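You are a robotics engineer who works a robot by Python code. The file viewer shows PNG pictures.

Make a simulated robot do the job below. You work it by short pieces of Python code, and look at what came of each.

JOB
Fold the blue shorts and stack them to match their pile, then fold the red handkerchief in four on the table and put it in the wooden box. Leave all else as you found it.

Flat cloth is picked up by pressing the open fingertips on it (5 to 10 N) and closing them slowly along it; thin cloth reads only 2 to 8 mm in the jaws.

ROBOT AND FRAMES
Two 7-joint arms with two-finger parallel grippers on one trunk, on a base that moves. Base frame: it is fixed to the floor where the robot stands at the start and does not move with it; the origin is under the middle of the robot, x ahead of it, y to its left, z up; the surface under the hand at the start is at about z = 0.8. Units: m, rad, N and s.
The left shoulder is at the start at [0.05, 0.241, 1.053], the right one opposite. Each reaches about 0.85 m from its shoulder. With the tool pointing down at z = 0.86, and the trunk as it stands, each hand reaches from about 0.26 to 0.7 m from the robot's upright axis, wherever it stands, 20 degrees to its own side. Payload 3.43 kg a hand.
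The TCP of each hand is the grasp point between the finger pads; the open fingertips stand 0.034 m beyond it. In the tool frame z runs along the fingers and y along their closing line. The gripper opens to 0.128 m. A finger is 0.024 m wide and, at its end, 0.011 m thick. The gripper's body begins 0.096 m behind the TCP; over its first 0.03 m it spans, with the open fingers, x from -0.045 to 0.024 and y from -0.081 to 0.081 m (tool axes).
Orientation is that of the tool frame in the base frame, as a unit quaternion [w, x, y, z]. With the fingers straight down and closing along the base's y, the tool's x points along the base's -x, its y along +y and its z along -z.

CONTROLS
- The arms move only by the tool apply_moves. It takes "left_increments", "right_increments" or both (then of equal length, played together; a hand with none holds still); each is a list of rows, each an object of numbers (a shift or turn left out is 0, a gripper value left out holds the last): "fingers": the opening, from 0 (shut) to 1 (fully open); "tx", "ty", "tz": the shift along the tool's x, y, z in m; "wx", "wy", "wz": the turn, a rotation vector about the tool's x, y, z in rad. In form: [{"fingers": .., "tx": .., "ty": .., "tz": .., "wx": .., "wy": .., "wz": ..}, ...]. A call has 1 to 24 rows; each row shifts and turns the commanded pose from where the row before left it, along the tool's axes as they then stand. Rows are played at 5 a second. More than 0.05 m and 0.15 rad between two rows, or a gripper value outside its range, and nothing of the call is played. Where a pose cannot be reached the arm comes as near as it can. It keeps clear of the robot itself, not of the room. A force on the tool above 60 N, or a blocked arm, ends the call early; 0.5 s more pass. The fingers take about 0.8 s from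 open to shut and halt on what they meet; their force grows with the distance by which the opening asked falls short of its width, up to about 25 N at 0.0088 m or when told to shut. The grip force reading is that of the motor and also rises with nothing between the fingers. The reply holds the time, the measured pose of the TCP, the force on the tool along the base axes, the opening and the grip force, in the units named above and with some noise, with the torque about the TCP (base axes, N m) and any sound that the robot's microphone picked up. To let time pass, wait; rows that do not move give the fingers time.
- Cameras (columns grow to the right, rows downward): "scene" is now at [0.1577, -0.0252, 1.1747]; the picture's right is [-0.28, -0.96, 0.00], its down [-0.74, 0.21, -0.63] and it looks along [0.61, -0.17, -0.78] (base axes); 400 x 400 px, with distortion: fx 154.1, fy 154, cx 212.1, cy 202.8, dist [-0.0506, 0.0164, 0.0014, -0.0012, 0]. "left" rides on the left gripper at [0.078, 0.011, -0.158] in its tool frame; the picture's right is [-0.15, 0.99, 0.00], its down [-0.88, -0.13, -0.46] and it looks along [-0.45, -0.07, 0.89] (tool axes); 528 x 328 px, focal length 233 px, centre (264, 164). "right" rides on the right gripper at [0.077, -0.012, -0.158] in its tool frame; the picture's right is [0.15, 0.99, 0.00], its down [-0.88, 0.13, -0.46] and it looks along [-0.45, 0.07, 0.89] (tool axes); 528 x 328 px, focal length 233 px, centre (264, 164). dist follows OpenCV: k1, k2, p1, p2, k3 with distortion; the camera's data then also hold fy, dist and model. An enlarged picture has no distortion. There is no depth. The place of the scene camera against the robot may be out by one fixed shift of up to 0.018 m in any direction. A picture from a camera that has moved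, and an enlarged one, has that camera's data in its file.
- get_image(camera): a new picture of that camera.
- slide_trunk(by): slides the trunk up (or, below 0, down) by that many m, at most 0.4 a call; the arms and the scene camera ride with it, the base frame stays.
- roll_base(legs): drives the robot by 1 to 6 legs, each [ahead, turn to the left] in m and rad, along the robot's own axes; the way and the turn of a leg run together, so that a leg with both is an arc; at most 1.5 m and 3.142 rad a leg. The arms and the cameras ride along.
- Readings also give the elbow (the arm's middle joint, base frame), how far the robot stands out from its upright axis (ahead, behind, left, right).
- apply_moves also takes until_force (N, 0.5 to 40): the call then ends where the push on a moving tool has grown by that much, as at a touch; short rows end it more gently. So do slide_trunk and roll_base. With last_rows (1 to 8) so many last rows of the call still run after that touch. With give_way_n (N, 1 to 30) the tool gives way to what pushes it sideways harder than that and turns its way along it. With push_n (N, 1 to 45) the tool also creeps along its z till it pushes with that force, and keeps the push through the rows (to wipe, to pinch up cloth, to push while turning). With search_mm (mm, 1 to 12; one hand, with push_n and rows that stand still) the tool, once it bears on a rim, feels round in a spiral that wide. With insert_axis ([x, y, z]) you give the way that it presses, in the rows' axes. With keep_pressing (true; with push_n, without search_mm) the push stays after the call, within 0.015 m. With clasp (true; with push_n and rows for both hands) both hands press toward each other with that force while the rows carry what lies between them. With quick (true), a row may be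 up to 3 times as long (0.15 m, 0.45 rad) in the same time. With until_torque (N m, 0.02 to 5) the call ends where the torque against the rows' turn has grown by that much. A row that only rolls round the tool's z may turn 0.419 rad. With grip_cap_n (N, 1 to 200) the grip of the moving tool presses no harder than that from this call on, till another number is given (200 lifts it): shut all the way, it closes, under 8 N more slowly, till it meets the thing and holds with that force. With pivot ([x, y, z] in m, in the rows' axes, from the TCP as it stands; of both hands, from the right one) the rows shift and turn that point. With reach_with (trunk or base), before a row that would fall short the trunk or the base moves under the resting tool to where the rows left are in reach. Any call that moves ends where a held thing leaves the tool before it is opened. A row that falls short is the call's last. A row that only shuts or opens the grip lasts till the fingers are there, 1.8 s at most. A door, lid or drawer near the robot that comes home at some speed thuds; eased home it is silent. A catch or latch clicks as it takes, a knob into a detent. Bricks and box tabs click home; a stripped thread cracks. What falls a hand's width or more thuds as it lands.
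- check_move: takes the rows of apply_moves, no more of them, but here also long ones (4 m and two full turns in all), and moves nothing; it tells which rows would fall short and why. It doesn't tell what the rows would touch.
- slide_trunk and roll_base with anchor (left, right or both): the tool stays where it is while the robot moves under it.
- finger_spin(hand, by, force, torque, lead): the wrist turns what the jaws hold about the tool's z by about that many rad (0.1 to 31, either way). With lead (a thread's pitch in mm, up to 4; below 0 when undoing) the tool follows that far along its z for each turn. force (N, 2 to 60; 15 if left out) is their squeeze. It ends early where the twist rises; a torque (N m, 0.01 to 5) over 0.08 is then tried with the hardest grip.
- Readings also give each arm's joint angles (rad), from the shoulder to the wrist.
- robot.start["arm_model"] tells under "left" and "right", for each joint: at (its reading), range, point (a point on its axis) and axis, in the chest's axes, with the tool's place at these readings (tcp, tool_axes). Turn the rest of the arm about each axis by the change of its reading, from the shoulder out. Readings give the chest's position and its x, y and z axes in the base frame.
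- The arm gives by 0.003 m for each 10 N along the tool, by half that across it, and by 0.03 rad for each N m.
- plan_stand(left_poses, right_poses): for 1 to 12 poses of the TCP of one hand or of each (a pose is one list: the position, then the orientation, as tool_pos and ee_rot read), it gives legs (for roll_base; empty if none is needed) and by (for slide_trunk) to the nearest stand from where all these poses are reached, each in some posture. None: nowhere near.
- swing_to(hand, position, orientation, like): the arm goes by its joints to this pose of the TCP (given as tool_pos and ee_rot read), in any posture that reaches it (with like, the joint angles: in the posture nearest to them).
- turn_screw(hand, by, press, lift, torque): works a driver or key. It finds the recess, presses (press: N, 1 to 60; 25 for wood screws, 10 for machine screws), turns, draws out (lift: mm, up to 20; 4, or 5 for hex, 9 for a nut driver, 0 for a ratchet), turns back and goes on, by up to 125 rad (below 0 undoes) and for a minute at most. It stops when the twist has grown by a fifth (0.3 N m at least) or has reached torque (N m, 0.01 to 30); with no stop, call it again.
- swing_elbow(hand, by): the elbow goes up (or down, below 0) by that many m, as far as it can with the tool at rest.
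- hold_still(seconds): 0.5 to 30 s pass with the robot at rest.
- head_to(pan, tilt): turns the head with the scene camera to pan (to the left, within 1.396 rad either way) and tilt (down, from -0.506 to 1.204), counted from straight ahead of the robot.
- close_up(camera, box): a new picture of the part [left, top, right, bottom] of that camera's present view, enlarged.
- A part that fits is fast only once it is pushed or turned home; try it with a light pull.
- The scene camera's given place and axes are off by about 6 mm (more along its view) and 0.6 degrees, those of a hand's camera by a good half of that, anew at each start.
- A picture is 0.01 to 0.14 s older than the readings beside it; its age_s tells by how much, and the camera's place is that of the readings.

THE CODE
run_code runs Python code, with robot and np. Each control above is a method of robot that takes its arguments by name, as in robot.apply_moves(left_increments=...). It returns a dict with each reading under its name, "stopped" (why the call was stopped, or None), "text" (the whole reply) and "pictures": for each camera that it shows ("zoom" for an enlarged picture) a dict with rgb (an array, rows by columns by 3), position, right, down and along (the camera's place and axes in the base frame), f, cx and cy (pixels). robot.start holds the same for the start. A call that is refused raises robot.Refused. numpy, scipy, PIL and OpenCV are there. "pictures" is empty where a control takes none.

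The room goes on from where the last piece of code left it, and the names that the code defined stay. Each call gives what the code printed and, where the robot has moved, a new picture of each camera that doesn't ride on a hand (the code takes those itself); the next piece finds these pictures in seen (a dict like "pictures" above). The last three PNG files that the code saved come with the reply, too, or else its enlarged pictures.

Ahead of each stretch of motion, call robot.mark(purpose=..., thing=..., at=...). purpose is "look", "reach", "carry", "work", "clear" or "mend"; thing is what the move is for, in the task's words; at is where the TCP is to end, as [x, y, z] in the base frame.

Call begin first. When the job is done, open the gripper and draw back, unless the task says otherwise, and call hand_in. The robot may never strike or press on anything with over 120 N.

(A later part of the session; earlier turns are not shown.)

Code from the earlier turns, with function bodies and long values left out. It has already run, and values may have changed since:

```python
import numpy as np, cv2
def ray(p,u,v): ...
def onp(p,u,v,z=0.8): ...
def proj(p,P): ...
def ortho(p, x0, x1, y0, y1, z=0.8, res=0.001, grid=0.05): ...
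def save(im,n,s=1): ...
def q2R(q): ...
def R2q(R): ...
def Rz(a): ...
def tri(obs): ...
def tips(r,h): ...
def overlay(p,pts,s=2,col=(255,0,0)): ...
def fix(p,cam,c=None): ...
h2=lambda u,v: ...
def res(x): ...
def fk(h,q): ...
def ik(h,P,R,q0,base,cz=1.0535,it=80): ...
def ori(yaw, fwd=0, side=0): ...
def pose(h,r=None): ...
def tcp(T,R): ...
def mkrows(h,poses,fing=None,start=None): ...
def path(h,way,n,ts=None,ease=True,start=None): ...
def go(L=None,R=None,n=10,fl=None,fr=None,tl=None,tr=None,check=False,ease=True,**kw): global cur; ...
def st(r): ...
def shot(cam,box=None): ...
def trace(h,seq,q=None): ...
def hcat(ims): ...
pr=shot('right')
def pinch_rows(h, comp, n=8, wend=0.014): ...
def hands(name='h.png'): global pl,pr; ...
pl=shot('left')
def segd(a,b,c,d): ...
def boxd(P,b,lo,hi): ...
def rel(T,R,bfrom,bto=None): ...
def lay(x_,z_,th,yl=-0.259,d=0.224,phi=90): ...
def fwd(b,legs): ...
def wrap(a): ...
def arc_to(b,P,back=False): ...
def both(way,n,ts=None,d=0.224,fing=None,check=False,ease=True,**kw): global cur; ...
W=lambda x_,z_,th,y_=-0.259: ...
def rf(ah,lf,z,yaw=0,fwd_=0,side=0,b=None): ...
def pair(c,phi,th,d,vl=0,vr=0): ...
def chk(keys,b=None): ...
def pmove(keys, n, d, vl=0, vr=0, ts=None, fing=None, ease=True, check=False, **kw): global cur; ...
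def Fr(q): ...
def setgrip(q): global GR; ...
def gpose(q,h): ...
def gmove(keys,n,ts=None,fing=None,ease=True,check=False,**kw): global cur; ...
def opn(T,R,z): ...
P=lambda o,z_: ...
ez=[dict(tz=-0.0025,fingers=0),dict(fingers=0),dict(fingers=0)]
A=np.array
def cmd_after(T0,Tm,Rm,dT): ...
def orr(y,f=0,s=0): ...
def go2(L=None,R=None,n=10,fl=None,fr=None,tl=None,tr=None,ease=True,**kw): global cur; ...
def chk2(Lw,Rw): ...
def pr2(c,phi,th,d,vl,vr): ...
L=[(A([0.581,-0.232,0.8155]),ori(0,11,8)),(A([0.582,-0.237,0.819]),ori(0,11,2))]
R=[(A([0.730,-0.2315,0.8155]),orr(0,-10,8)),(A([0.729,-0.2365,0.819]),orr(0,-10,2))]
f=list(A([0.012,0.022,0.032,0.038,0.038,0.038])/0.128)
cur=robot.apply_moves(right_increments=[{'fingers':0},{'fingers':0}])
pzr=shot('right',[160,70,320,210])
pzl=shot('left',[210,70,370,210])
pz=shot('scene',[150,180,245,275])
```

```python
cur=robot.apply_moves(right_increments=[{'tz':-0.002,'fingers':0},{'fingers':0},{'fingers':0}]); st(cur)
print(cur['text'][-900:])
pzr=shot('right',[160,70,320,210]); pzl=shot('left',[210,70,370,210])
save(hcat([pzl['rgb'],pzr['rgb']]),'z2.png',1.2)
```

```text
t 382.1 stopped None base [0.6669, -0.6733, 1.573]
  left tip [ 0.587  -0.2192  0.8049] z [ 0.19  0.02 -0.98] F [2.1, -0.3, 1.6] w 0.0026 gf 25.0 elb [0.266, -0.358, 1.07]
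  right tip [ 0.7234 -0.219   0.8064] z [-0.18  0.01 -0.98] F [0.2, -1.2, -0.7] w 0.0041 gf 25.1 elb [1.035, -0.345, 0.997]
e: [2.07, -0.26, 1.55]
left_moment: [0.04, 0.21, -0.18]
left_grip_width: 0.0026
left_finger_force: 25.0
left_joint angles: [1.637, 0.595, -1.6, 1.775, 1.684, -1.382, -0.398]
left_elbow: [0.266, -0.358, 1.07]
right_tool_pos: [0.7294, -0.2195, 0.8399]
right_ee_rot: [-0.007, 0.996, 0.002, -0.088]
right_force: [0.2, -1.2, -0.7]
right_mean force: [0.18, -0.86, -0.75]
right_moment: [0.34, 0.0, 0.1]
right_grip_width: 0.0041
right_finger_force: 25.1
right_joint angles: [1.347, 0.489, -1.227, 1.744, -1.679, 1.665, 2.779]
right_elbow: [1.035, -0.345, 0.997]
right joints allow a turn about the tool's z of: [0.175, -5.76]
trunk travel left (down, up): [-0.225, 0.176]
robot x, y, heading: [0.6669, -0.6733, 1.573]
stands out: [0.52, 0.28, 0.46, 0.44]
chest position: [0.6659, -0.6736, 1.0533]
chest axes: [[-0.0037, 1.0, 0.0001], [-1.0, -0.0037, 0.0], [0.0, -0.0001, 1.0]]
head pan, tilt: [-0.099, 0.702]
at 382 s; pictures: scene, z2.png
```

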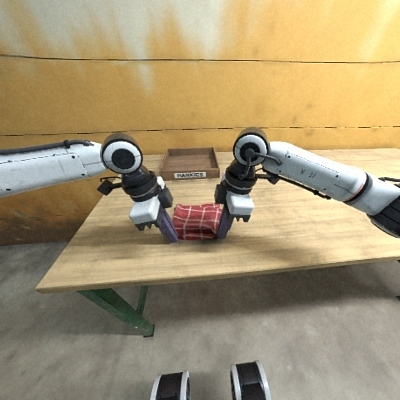

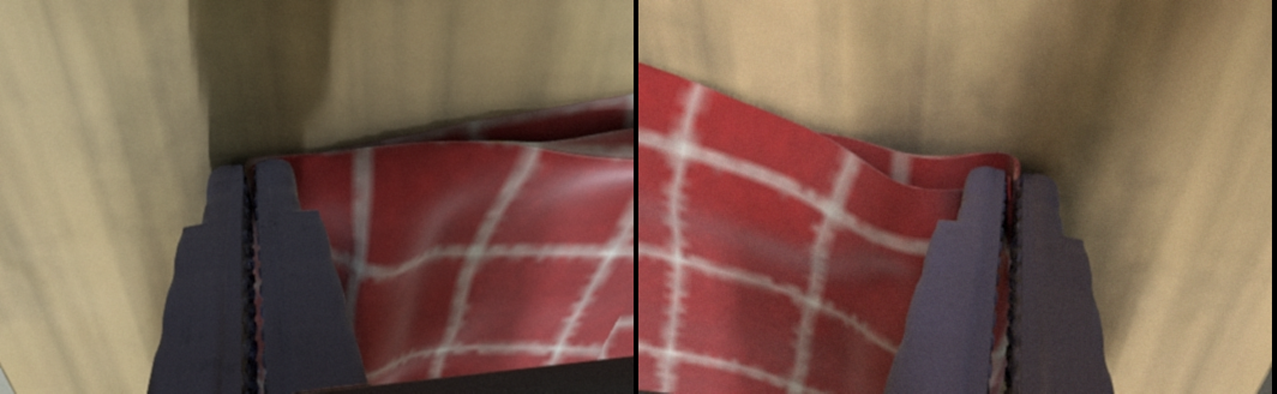

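```python
q0=[0.6552,-0.2191,0.8056,0,1]
setgrip(q0); print(GR)
GR['left']=(A([-0.0685,0,0]),ori(0,11)); GR['right']=(A([0.0685,0,0]),orr(0,-10))
dy=0.143
def test(keys):
    Lw=[gpose(q,'left') for q in keys]; Rw=[gpose(q,'right') for q in keys]
    return chk2(Lw,Rw)
pre=[[0.655,-0.20,0.88,0,8],[0.65,-0.15,0.96,0,25],[0.64,-0.06,1.03,0,45]]
for t1,t2,t3 in [(70,55,40),(75,60,42),(80,62,45),(65,52,35)]:
    box=[[0.628,0.2,1.035,0,58],[0.626,0.335,1.02,0,t1],[0.626,0.35,0.965,0,t1],[0.626,0.325,0.94,0,t1-3],[0.626,0.26,0.895,0,t2],[0.626,0.205,0.845,0,t3+4],[0.626,0.182,0.826,0,t3],[0.626,0.165,0.84,0,t3],[0.626,0.14,0.90,0,t3]]
    print(t1,t2,t3,test(pre+[[q[0],q[1]-dy]+q[2:] for q in box]))
```

```text
{'left': (array([-0.0682, -0.0001, -0.0007]), array([[-0.9815, -0.0057,  0.1911],
       [-0.0056,  1.    ,  0.0012],
       [-0.1911,  0.0001, -0.9816]])), 'right': (array([0.0682, 0.0001, 0.0008]), array([[ 0.9845,  0.0028, -0.1754],
       [ 0.0022, -1.    , -0.0036],
       [-0.1754,  0.0032, -0.9845]]))}
70 55 40 every row is in reach
75 60 42 every row is in reach
80 62 45 every row is in reach
65 52 35 every row is in reach
at 382 s; pictures: scene
```

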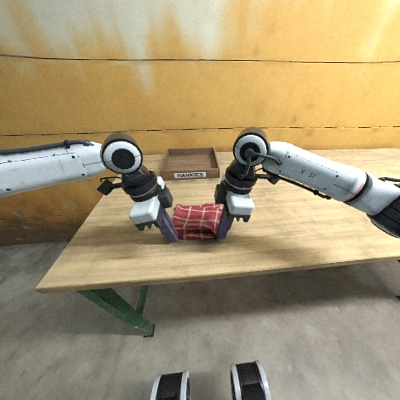

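```python
robot.mark(purpose='carry',thing='red handkerchief',at=[0.635,-0.08,1.055])
K=[q0,[0.655,-0.212,0.88,0,8],[0.65,-0.17,0.965,0,24],[0.635,-0.06,1.032,0,45]]
gmove(K,16)
hands()
pz=shot('scene',[130,95,250,215])
save(pz['rgb'],'z.png',1.7)
```

```text
every row is in reach
t 385.9 stopped None base [0.6669, -0.6734, 1.573]
  left tip [ 0.5669 -0.0592  1.0313] z [ 0.2   0.69 -0.69] F [1.0, -0.2, 0.7] w 0.0026 gf 24.7 elb [0.255, -0.38, 1.144]
  right tip [ 0.704  -0.06    1.0313] z [-0.17  0.7  -0.7 ] F [1.8, -0.6, -1.1] w 0.0038 gf 25.2 elb [1.011, -0.333, 1.095]
at 387 s; pictures: scene, h.png, z.png
```

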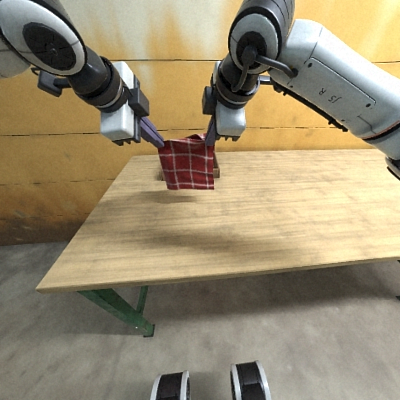

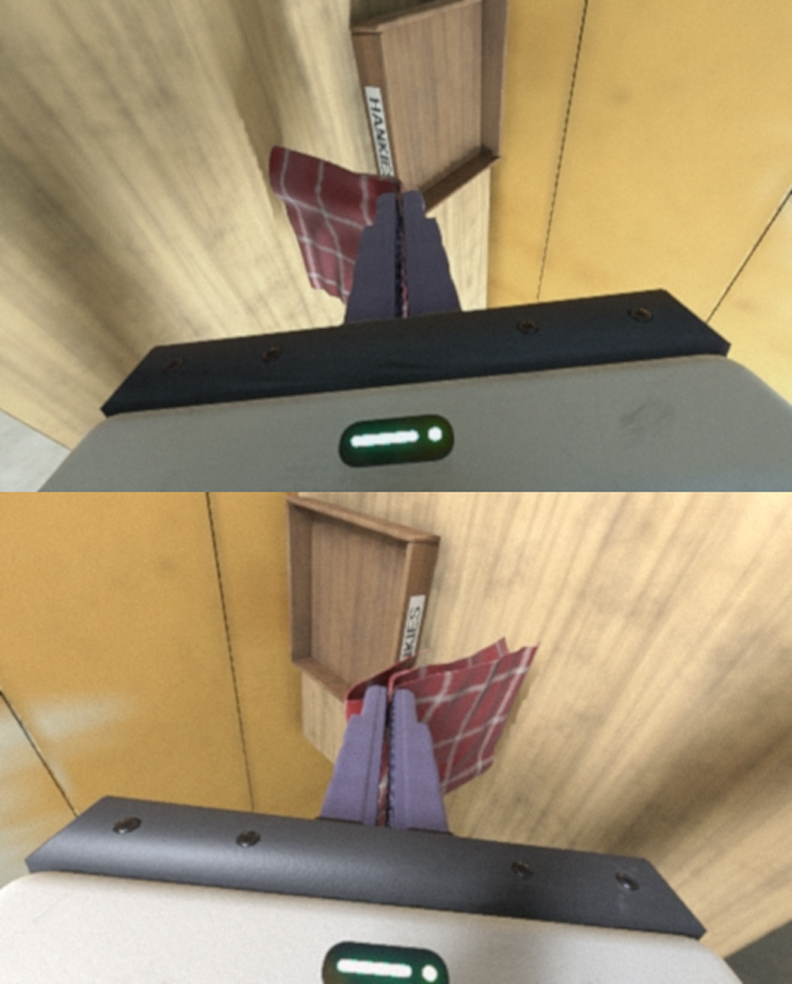

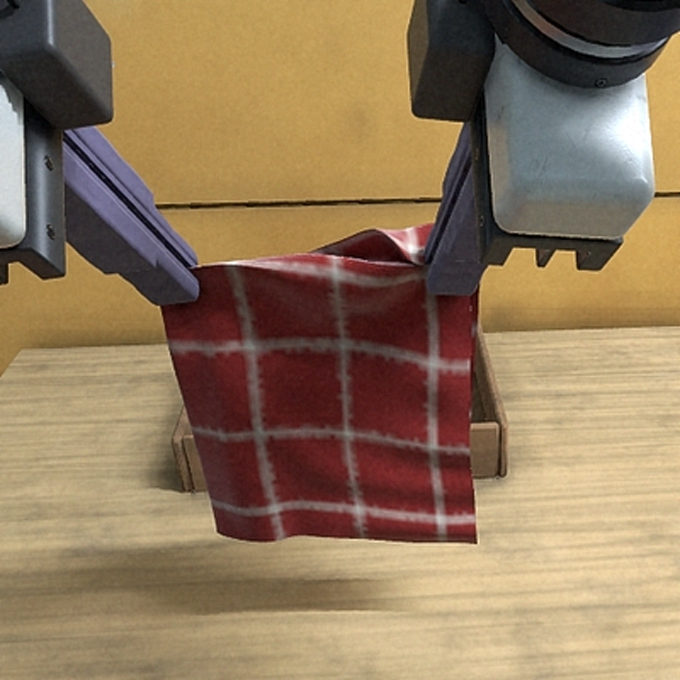

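```python
pzr=shot('right',[210,80,370,210])
save(pzr['rgb'],'z2.png',1.8)
pzl=shot('left',[170,80,330,210])
save(pzl['rgb'],'z3.png',1.8)
pz=shot('scene',[175,120,230,175])
save(pz['rgb'],'z.png',1.8)
```

```text
at 388 s; pictures: z2.png, z3.png, z.png
```

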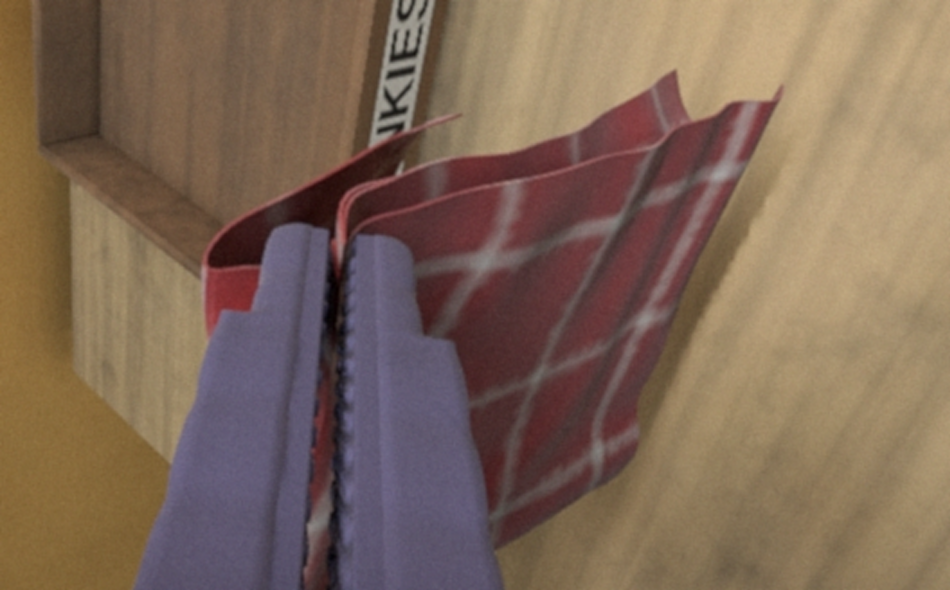

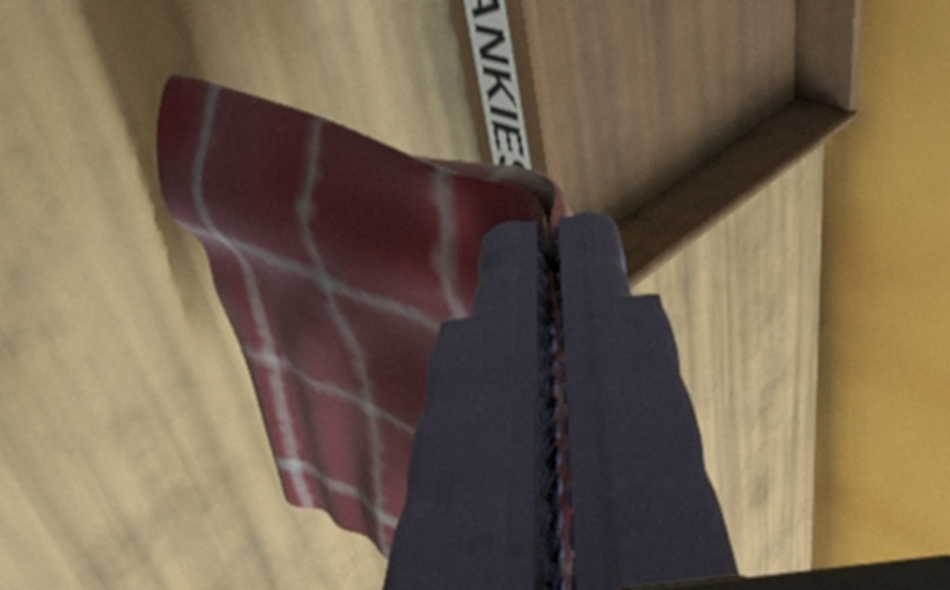

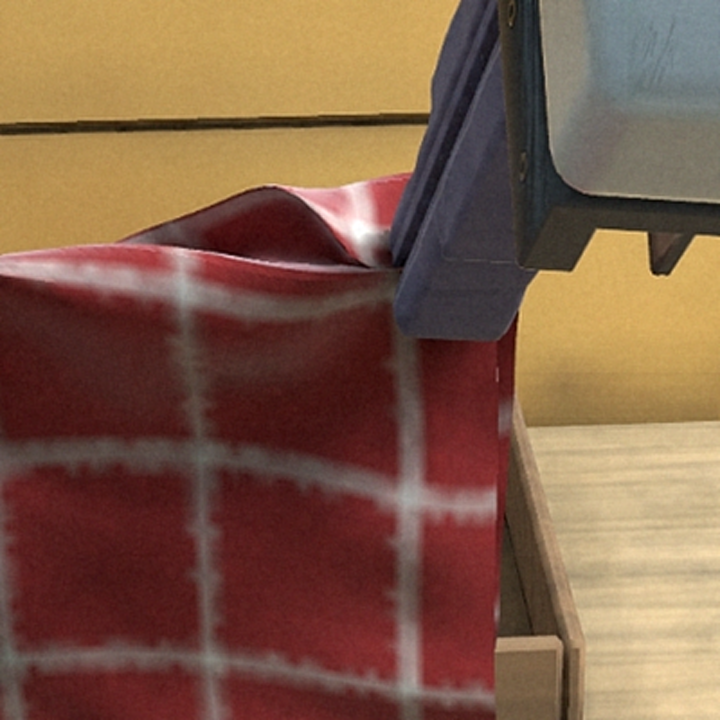

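```python
def onx(p,u,v,x):
    a=onp(p,u,v,0.8); o=np.array(p['position']); d=a-o
    return o+d*(x-o[0])/d[0]
for nm,(u,v) in dict(top=(460,115),mid=(675,70),low=(780,90),bend=(205,268)).items():
    print(nm,[onx(pzr,u/1.8,v/1.8,x).round(3) for x in (0.715,0.725,0.735)])
pzs=shot('scene',[130,95,250,215])
print(tri([(pzr,780/1.8,90/1.8),(pzs,476/1.7,544/1.7)]))
print(tri([(pzl,170/1.8,78/1.8),(pzs,217/1.7,533/1.7)]))
```

```text
top [array([ 0.715, -0.032,  0.965]), array([ 0.725, -0.047,  0.984]), array([ 0.735, -0.062,  1.004])]
mid [array([ 0.715, -0.038,  0.877]), array([ 0.725, -0.052,  0.906]), array([ 0.735, -0.066,  0.935])]
low [array([ 0.715, -0.061,  0.857]), array([ 0.725, -0.073,  0.888]), array([ 0.735, -0.085,  0.919])]
bend [array([ 0.715, -0.057,  1.059]), array([ 0.725, -0.069,  1.07 ]), array([ 0.735, -0.082,  1.08 ])]
(array([ 0.7178, -0.0637,  0.8618]), [array([ 2.6, -2.1]), array([-1.2, -0.8])])
(array([ 0.5583, -0.0499,  0.8717]), [array([-3.4, -2.1]), array([ 1.2, -1.3])])
at 388 s; pictures: 584_zoom.png
```

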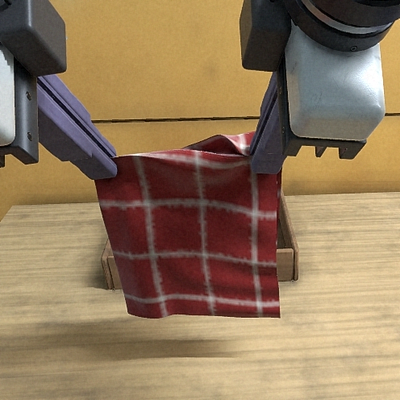

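```python
o=np.array(pz['position']); n_=np.cross(ray(pz,330/1.8,192/1.8),ray(pz,408/1.8,174/1.8))
for u,v in [(205,268),(207,300),(208,335)]:
    d=ray(pzr,u/1.8,v/1.8); orr_=np.array(pzr['position']); t=(o-orr_)@n_/(d@n_); print((orr_+t*d).round(3))
print(pose('right')[0])
for x in (0.69,0.70): print([onx(pzr,u/1.8,v/1.8,x).round(3) for u,v in [(205,268),(260,265),(460,115)]])
p3=shot('right',[225,105,290,170]); save(p3['rgb'],'z2.png',2)
p3=shot('left',[230,100,330,200]); save(p3['rgb'],'z3.png',1.5)
```

```text
[ 0.706 -0.046  1.05 ]
[ 0.698 -0.044  1.049]
[ 0.687 -0.043  1.046]
[ 0.704  -0.06    1.0313]
[array([ 0.69 , -0.025,  1.034]), array([ 0.69 , -0.03 ,  1.023]), array([0.69 , 0.006, 0.915])]
[array([ 0.7  , -0.038,  1.044]), array([ 0.7  , -0.042,  1.034]), array([ 0.7  , -0.009,  0.935])]
at 388 s; pictures: z2.png, z3.png
```

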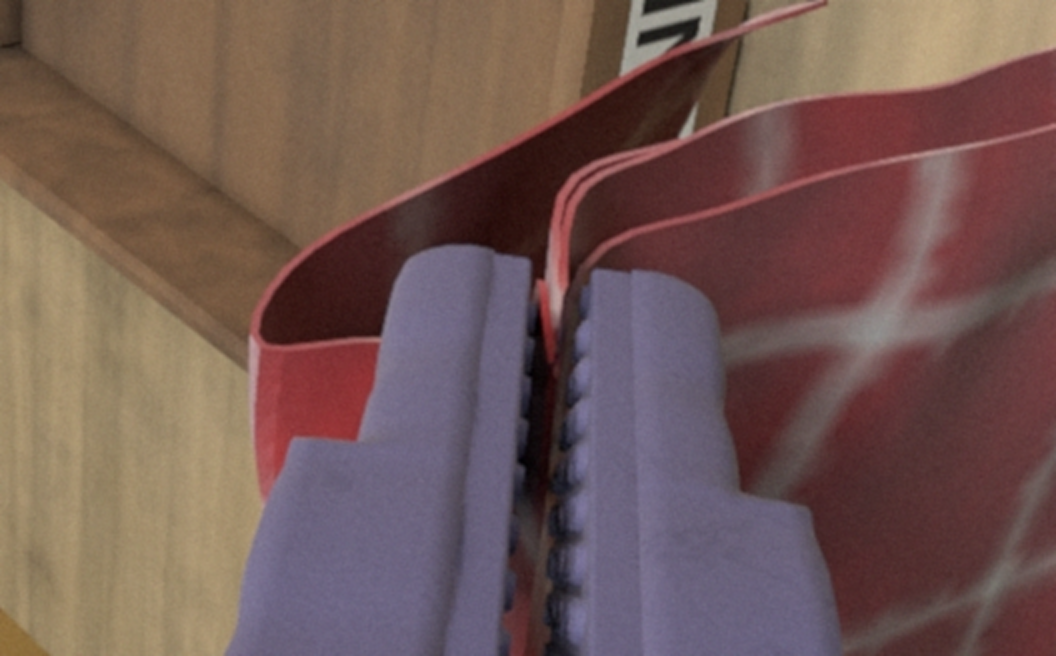

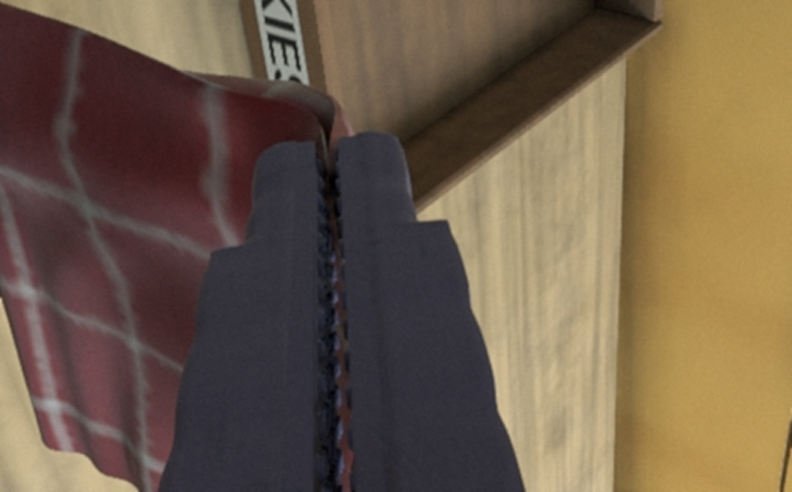

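```python
robot.mark(purpose='carry',thing='red handkerchief',at=[0.635,0.06,1.055])
cur=robot.roll_base(legs=[[0.14,0.0]]); st(cur)
hands()
pz=shot('scene',[120,95,260,235])
save(pz['rgb'],'z.png',1.7)
save(hcat([ortho(pl,0.46,0.80,0.08,0.42,0.848,0.0007),ortho(pr,0.46,0.80,0.08,0.42,0.848,0.0007)]),'o.png')
```

```text
t 389.3 stopped None base [0.6666, -0.5331, 1.571]
  left tip [0.5671 0.0811 1.0316] z [ 0.2   0.69 -0.7 ] F [2.2, 1.5, 0.3] w 0.0026 gf 24.8 elb [0.256, -0.239, 1.144]
  right tip [0.7046 0.0792 1.0309] z [-0.17  0.7  -0.7 ] F [0.5, -0.9, 0.3] w 0.0038 gf 25.1 elb [1.011, -0.194, 1.095]
at 390 s; pictures: scene, h.png, z.png, o.png
```

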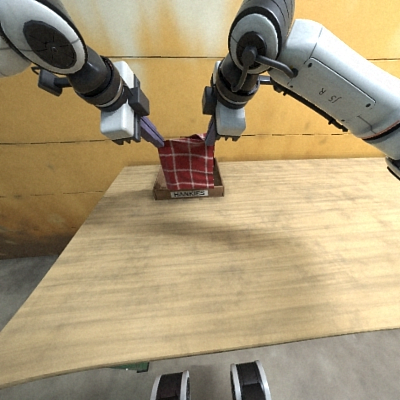

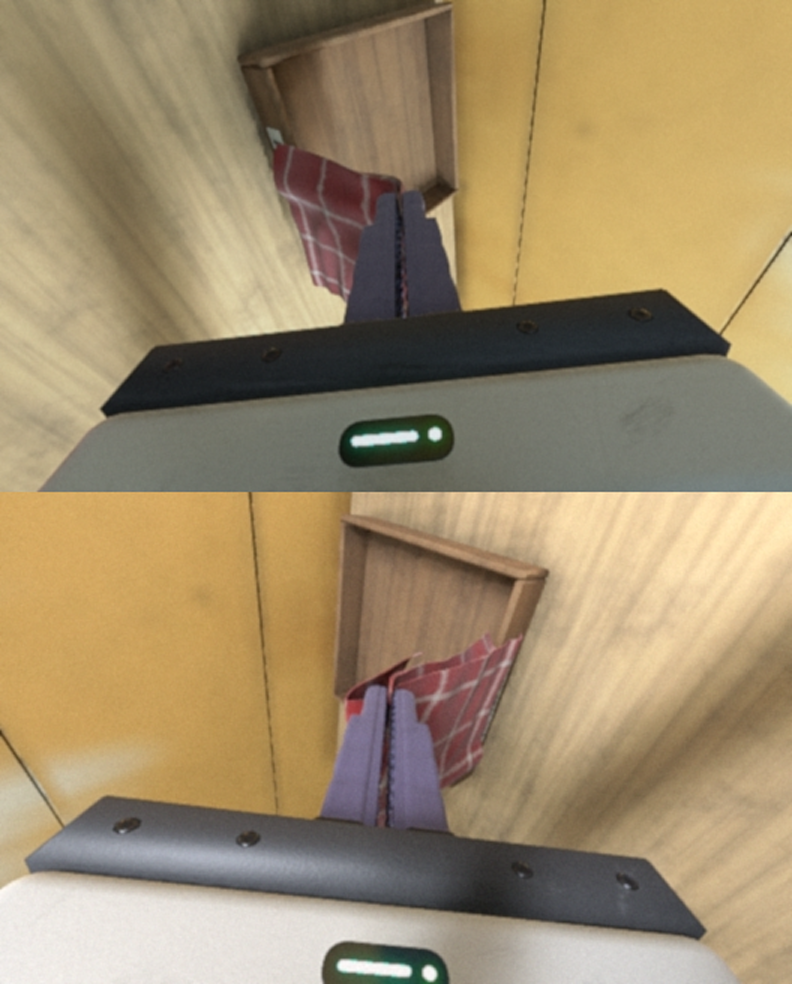

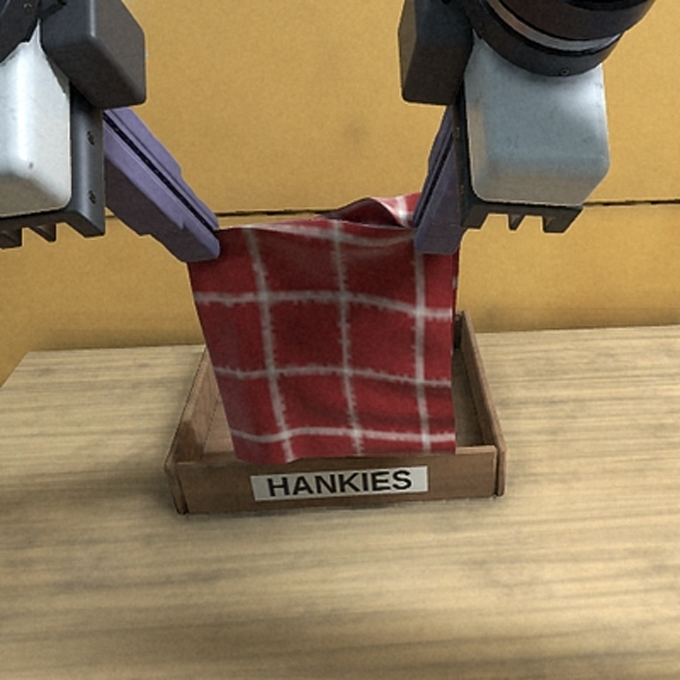

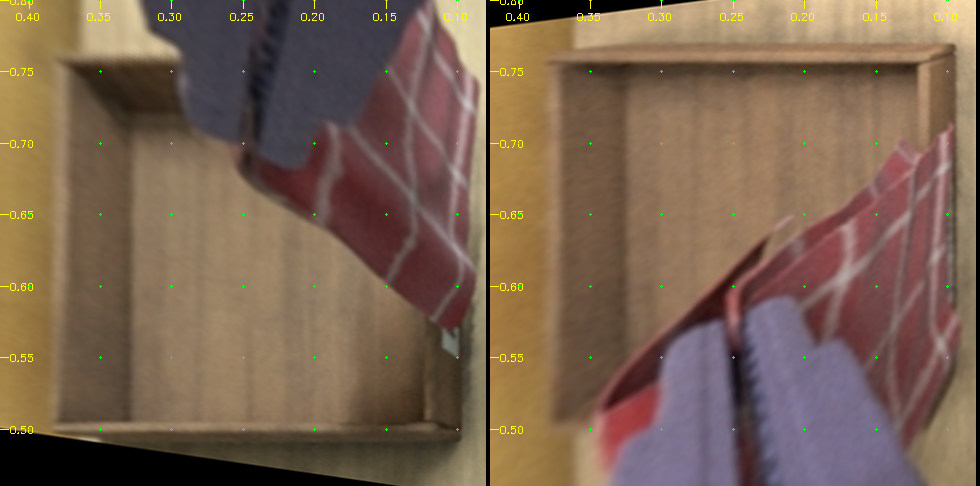

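```python
q0=[0.6358,0.080,1.0313,0,45]
for t1,t2,t3,t4 in [(50,40,28,18),(54,44,32,22),(58,48,36,26),(62,52,38,30)]:
    K=[q0,[0.628,0.20,1.04,0,(45+t1)/2],[0.626,0.32,1.02,0,t1],[0.626,0.338,0.982,0,t1],[0.626,0.32,0.955,0,t1-2],[0.626,0.265,0.915,0,t2],[0.626,0.205,0.86,0,t3],[0.626,0.174,0.823,0,t4]]
    print(t1,t2,t3,t4); gmove(K,24,check=True)
```

```text
50 40 28 18
left hand would fall short: row 11, 12 (row 11: the arm is stretched; short by 0.023 m and 0.0 rad; another posture of the arm reaches the last pose; with reach_with the robot looks for a place from which the rows are in reach)
right hand would fall short: row 10, 11, 12 (row 10: the arm is stretched; short by 0.019 m and 0.0 rad; another posture of the arm reaches the last pose; with reach_with the robot looks for a place from which the rows are in reach)
54 44 32 22
left hand would fall short: row 12 (row 12: the arm is stretched; short by 0.032 m and 0.0 rad; another posture of the arm reaches the last pose; with reach_with the robot looks for a place from which the rows are in reach)
right hand would fall short: row 11, 12 (row 11: the arm is stretched; short by 0.021 m and 0.0 rad; another posture of the arm reaches the last pose; with reach_with the robot looks for a place from which the rows are in reach)
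58 48 36 26
right hand would fall short: row 12 (row 12: the arm is stretched; short by 0.033 m and 0.0 rad; another posture of the arm reaches the last pose; with reach_with the robot looks for a place from which the rows are in reach)
62 52 38 30
every row is in reach
at 392 s; pictures: scene
```

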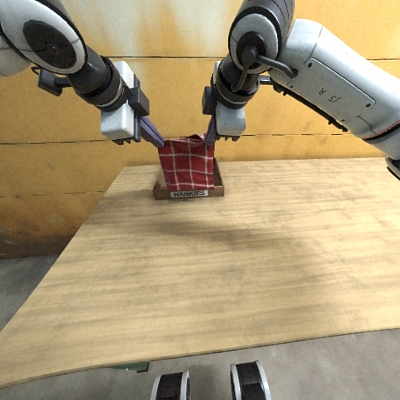

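```python
robot.mark(purpose='carry',thing='red handkerchief',at=[0.626,0.30,1.0])
K=[q0,[0.629,0.17,1.042,0,53],[0.626,0.295,1.03,0,63],[0.626,0.333,0.987,0,65]]
gmove(K,16)
hands()
pz=shot('scene',[145,120,235,210])
save(pz['rgb'],'z.png',1.7)
pzr=shot('right',[200,50,400,210]); pzl=shot('left',[130,50,330,210])
save(hcat([pzl['rgb'],pzr['rgb']]),'z2.png',1.2)
```

```text
every row is in reach
t 396.1 stopped None base [0.6666, -0.5326, 1.571]
  left tip [0.5574 0.3338 0.9868] z [ 0.19  0.89 -0.41] F [1.2, -0.5, 0.3] w 0.0026 gf 25.1 elb [0.378, -0.178, 1.072]
  right tip [0.6943 0.3334 0.987 ] z [-0.18  0.89 -0.42] F [1.2, -1.3, -0.2] w 0.0038 gf 24.9 elb [0.874, -0.174, 1.06]
at 397 s; pictures: scene, h.png, z.png, z2.png
```

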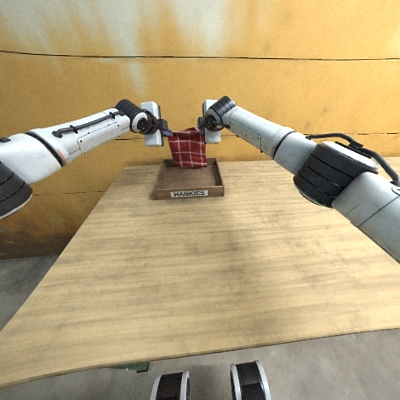

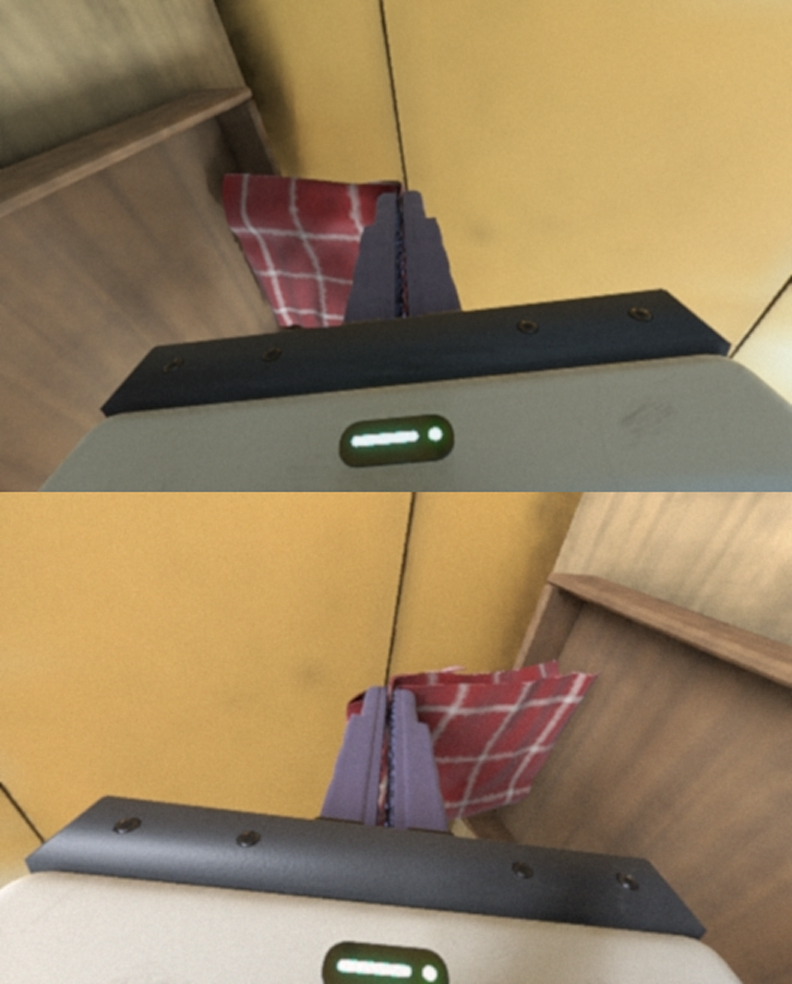

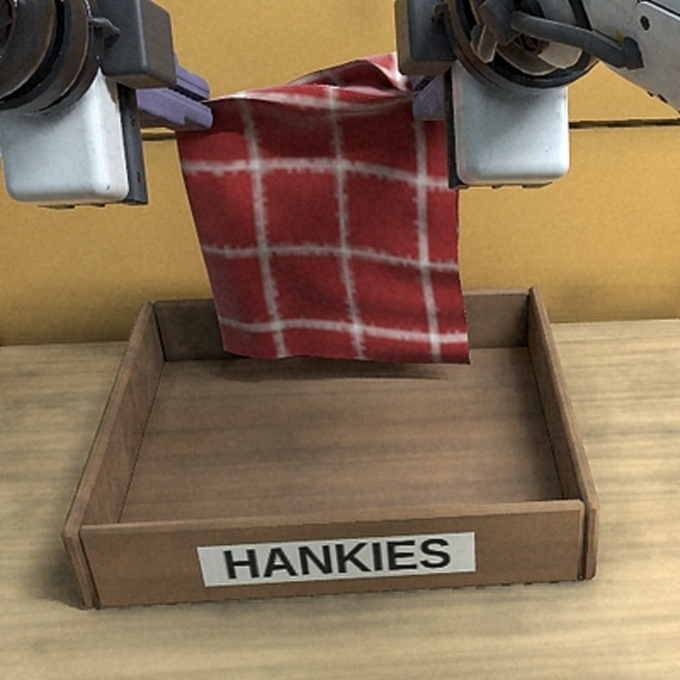

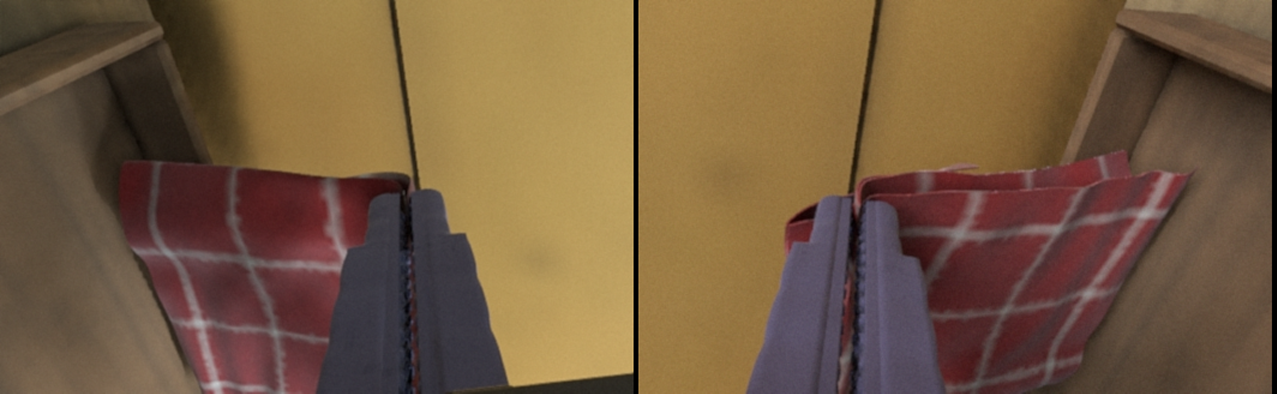

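```python
print(tri([(pzr,1194/1.2-pzl['rgb'].shape[1]-4,172/1.2),(pz,470/1.7,364/1.7)]))
print(tri([(pzl,124/1.2,162/1.2),(pz,224/1.7,351/1.7)]))
robot.mark(purpose='carry',thing='red handkerchief',at=[0.626,0.162,0.853])
K=[[0.626,0.3335,0.987,0,65],[0.626,0.328,0.962,0,64],[0.626,0.30,0.942,0,58],[0.626,0.255,0.908,0,48],[0.626,0.203,0.858,0,33],[0.626,0.174,0.822,0,22]]
gmove(K,20,check=True)
```

```text
(array([0.7099, 0.3287, 0.8197]), [array([ 4.2, -2.6]), array([-1.7, -1.2])])
(array([0.5515, 0.3508, 0.8267]), [array([-5.6, -2.5]), array([ 1.7, -2.2])])
every row is in reach
at 397 s; pictures: scene
```

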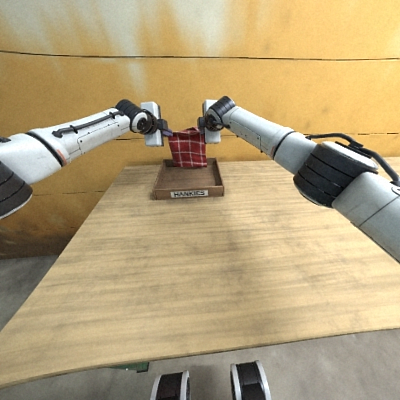

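```python
K=[[0.626,0.3335,0.987,0,65],[0.626,0.339,0.972,0,67],[0.626,0.31,0.95,0,61],[0.626,0.26,0.915,0,49],[0.626,0.203,0.862,0,33],[0.626,0.168,0.822,0,22]]
gmove(K,22)
hands()
pz=shot('scene',[145,135,235,225])
save(pz['rgb'],'z.png',1.7)
pzr=shot('right',[100,50,330,210]); pzl=shot('left',[200,50,430,210])
save(hcat([pzl['rgb'],pzr['rgb']]),'z2.png',1.2)
```

```text
every row is in reach
t 402.4 stopped None base [0.6666, -0.5326, 1.571]
  left tip [0.5585 0.1668 0.8225] z [ 0.19  0.37 -0.91] F [1.5, -0.4, 1.0] w 0.0026 gf 25.1 elb [0.343, -0.184, 1.055]
  right tip [0.6934 0.1685 0.8224] z [-0.17  0.37 -0.91] F [0.6, 0.6, -0.8] w 0.0035 gf 25.4 elb [0.913, -0.174, 1.026]
at 403 s; pictures: scene, h.png, z.png, z2.png
```

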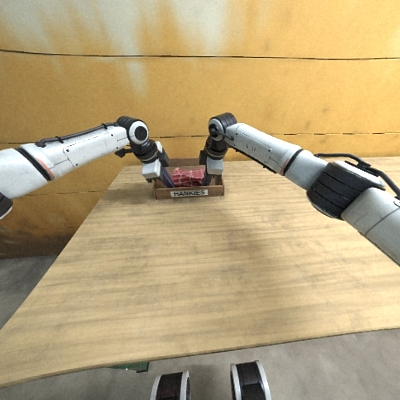

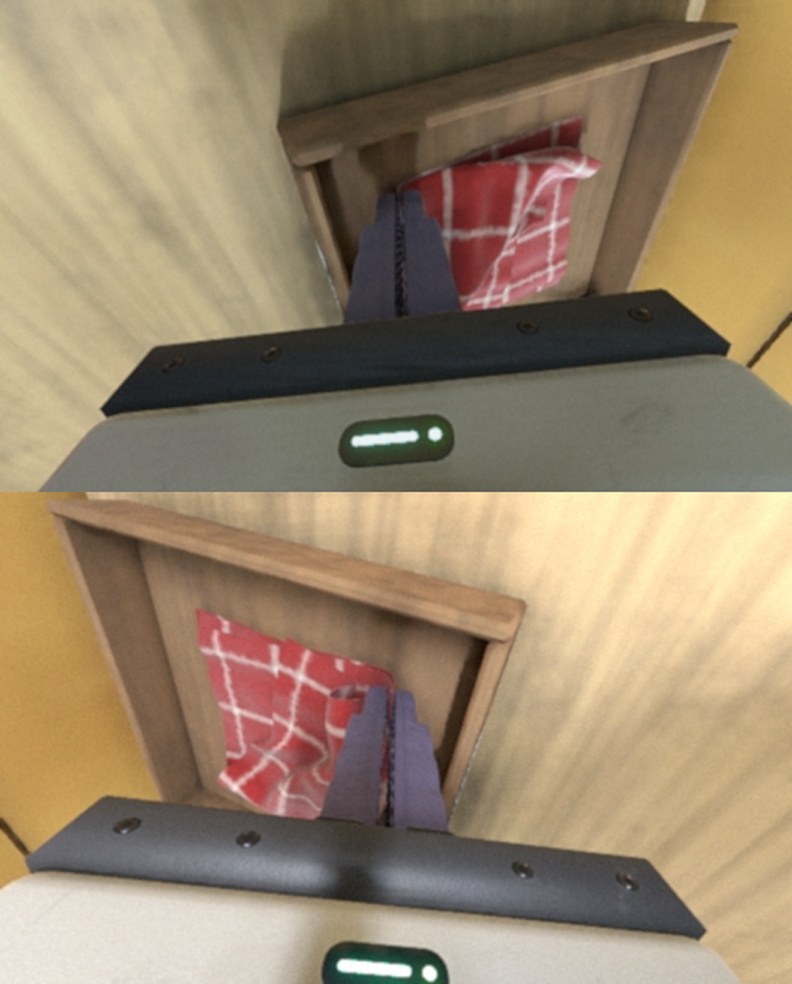

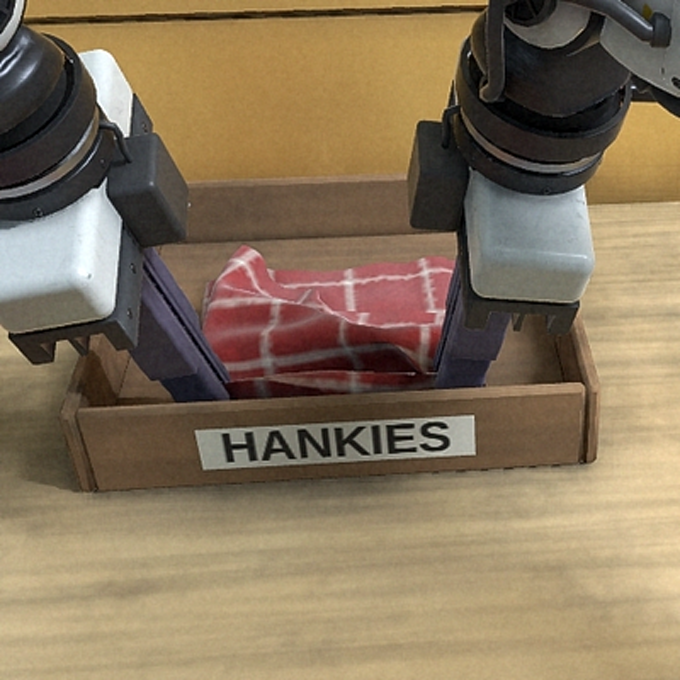

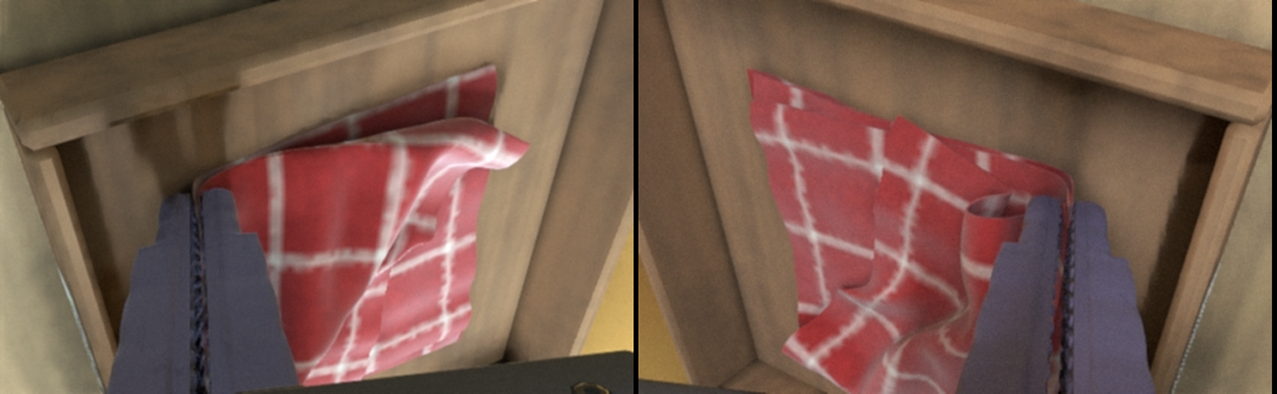

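```python
robot.mark(purpose='clear',thing='red handkerchief',at=[0.70,0.158,0.856])
TRp,RRp=pose('right')
yh=-RRp[:,1]  # toward the far finger
print(yh)
w=[0.010,0.018,0.018,0.018]
ps_=[(TRp+yh*(0.25*(x-0.0035)),RRp) for x in w]
cur=robot.apply_moves(right_increments=mkrows('right',ps_,[x/0.128 for x in w])); st(cur)
pz=shot('scene',[160,150,225,215])
save(pz['rgb'],'z.png',1.7)
pzr=shot('right',[115,65,305,215])
save(pzr['rgb'],'z2.png',2)
```

```text
[0.0033 0.9274 0.3741]
t 403.4 stopped None base [0.6666, -0.5326, 1.571]
  left tip [0.5584 0.1669 0.8225] z [ 0.19  0.37 -0.91] F [1.4, -0.4, 1.0] w 0.0026 gf 25.0 elb [0.343, -0.184, 1.055]
  right tip [0.6938 0.172  0.8229] z [-0.17  0.37 -0.91] F [0.9, 0.0, -1.6] w 0.0177 gf 0.0 elb [0.909, -0.174, 1.027]
at 403 s; pictures: scene, z.png, z2.png
```

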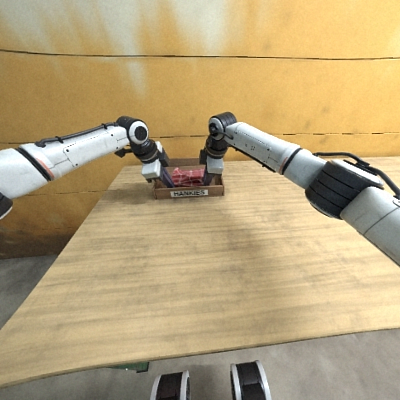

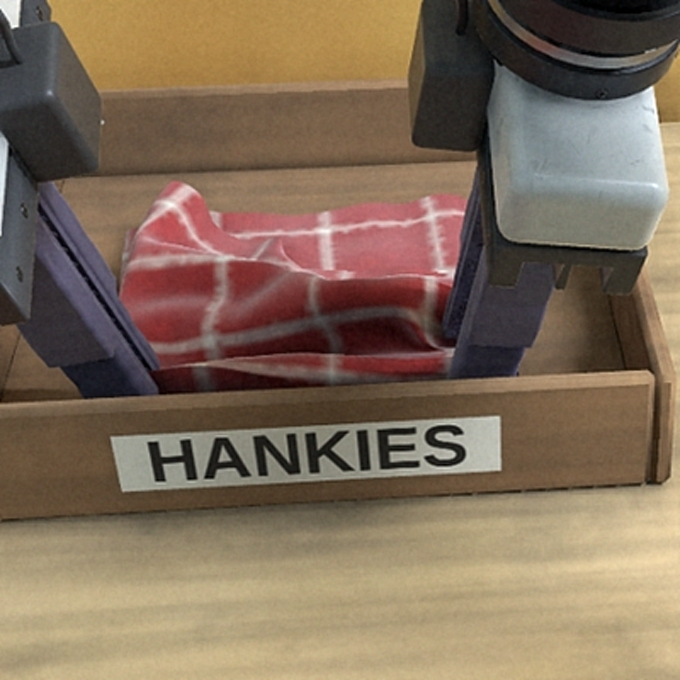

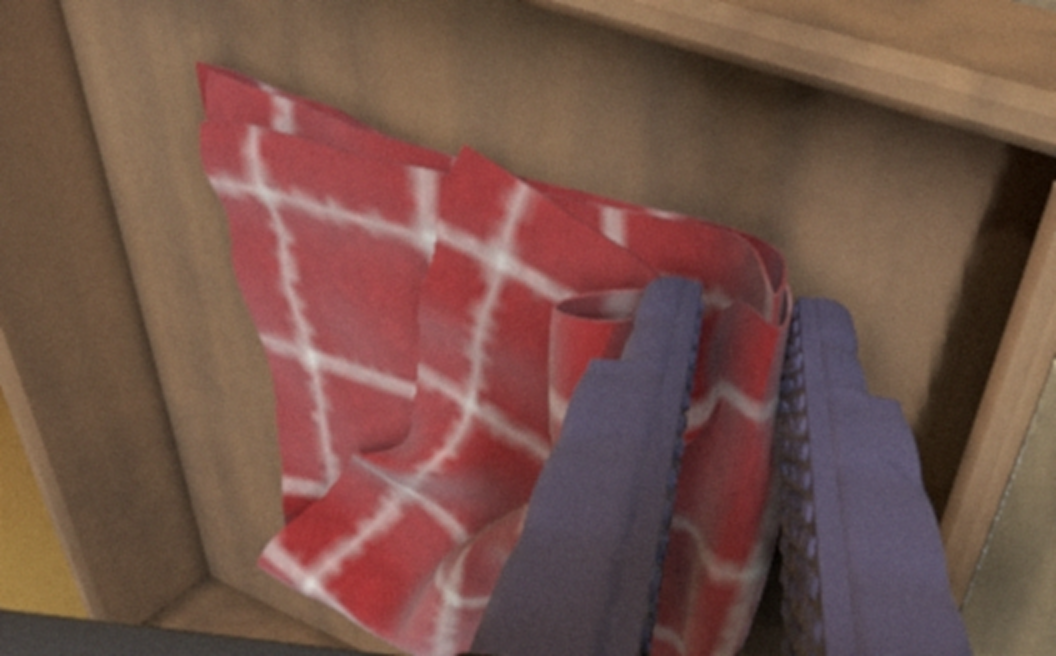

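```python
for nm,(u,v) in dict(c1=(463,147),x1=(500,258),x1b=(470,403),c2=(205,120),x2=(262,188),x2b=(310,357),c3=(197,62),roll=(552,305),floor_far_left=(208,578)).items():
    print(nm,onp(pzr,u/2,v/2,0.811).round(3))
save(ortho(pzr,0.50,0.76,0.12,0.38,0.811,0.0004,0.02),'o.png')
for phi,f1,f2 in [(90,32,42),(100,32,42),(100,36,46),(105,40,50),(95,40,50),(110,40,50)]:
    Rw=[(A([0.70,0.16,0.87]),orr(0,-10,22)),(A([0.695,0.19,0.875]),orr(45,12,26)),(A([0.685,0.23,0.85]),orr(phi,f1)),(A([0.68,0.24,0.818]),orr(phi,f1)),(A([0.68,0.27,0.818]),orr(phi,(f1+f2)/2)),(A([0.68,0.30,0.818]),orr(phi,f2))]
    print(phi,f1,f2,robot.check_move(right_increments=mkrows('right',Rw))['text'])
```

```text
c1 [0.709 0.247 0.811]
x1 [0.685 0.238 0.811]
x1b [0.64  0.247 0.811]
c2 [0.694 0.323 0.811]
x2 [0.681 0.308 0.811]
x2b [0.633 0.3   0.811]
c3 [0.708 0.322 0.811]
roll [0.678 0.223 0.811]
floor_far_left [0.511 0.366 0.811]
90 32 42 right hand would fall short: row 4, 5, 6 (row 4: the arm is stretched; short by 0.031 m and 0.0 rad; no clear posture reaches the last pose from here; it does with the base 0.1 m ahead and 0.0 to the left; with reach_with the robot looks for a place from which the rows are in reach)
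100 32 42 right hand would fall short: row 4, 5, 6 (row 4: the arm is stretched; short by 0.01 m and 0.0 rad; no clear posture reaches the last pose from here; it does with the base 0.1 m ahead and 0.0 to the left; with reach_with the robot looks for a place from which the rows are in reach)
100 36 46 right hand would fall short: row 6 (row 6: the arm is stretched; short by 0.027 m and 0.087 rad; no clear posture reaches the last pose from here; it does with the base 0.1 m ahead and 0.0 to the left; with reach_with the robot looks for a place from which the rows are in reach)
105 40 50 every row is in reach
95 40 50 right hand would fall short: row 6 (row 6: the arm is stretched; short by 0.009 m and 0.017 rad; no clear posture reaches the last pose from here; it does with the base 0.1 m ahead and 0.0 to the left; with reach_with the robot looks for a place from which the rows are in reach)
110 40 50 every row is in reach
at 403 s; pictures: scene, o.png
```

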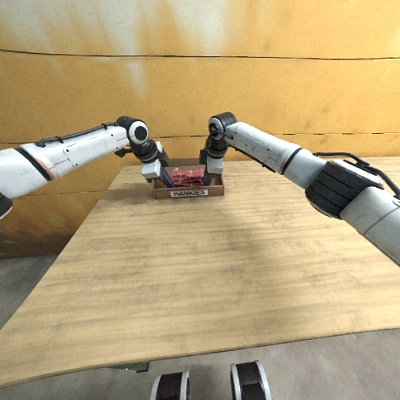

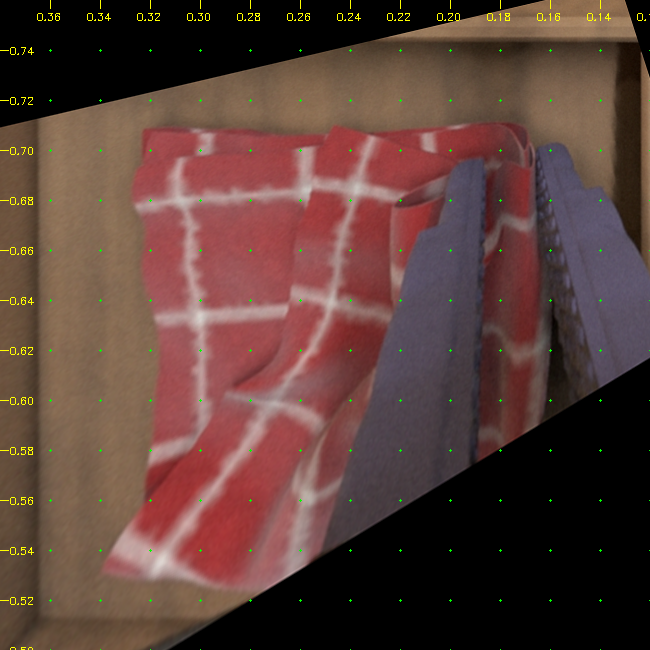

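```python
robot.mark(purpose='mend',thing='red handkerchief',at=[0.678,0.23,0.855])
Rw=[(A([0.698,0.163,0.85]),orr(0,-10,22)),(A([0.697,0.168,0.878]),orr(14,-2,24)),(A([0.688,0.215,0.88]),orr(70,28,20)),(A([0.675,0.249,0.852]),orr(102,42,2)),(A([0.672,0.252,0.832]),orr(104,43))]
print(robot.check_move(right_increments=mkrows('right',Rw+[(A([0.672,0.252,0.817]),orr(104,43)),(A([0.671,0.283,0.817]),orr(108,48)),(A([0.670,0.314,0.817]),orr(112,53))]))['text'])
if go2(None,Rw,n=20,fr=[0.14]*20,tr=[0,0.14,0.28,0.6,0.88,1],ease=False):
    hands()
    pzr=shot('right',[150,20,390,210]); save(pzr['rgb'],'z2.png',1.8)
    save(ortho(pr,0.50,0.76,0.12,0.38,0.811,0.0004,0.02),'o.png')
```

```text
right hand would fall short: row 8 (row 8: the arm is stretched; short by 0.016 m and 0.052 rad; no clear posture reaches the last pose from here; it does with the base 0.1 m ahead and 0.0 to the left; with reach_with the robot looks for a place from which the rows are in reach)
every row is in reach
t 407.9 stopped None base [0.6666, -0.5326, 1.571]
  left tip [0.5584 0.1668 0.8225] z [ 0.19  0.37 -0.91] F [1.4, -0.1, 0.7] w 0.0026 gf 24.6 elb [0.343, -0.184, 1.055]
  right tip [0.6719 0.2515 0.8325] z [-0.17  0.67 -0.73] F [1.5, -1.0, -0.4] w 0.0177 gf 0.1 elb [0.89, -0.174, 1.029]
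at 408 s; pictures: scene, h.png, z2.png, o.png
```

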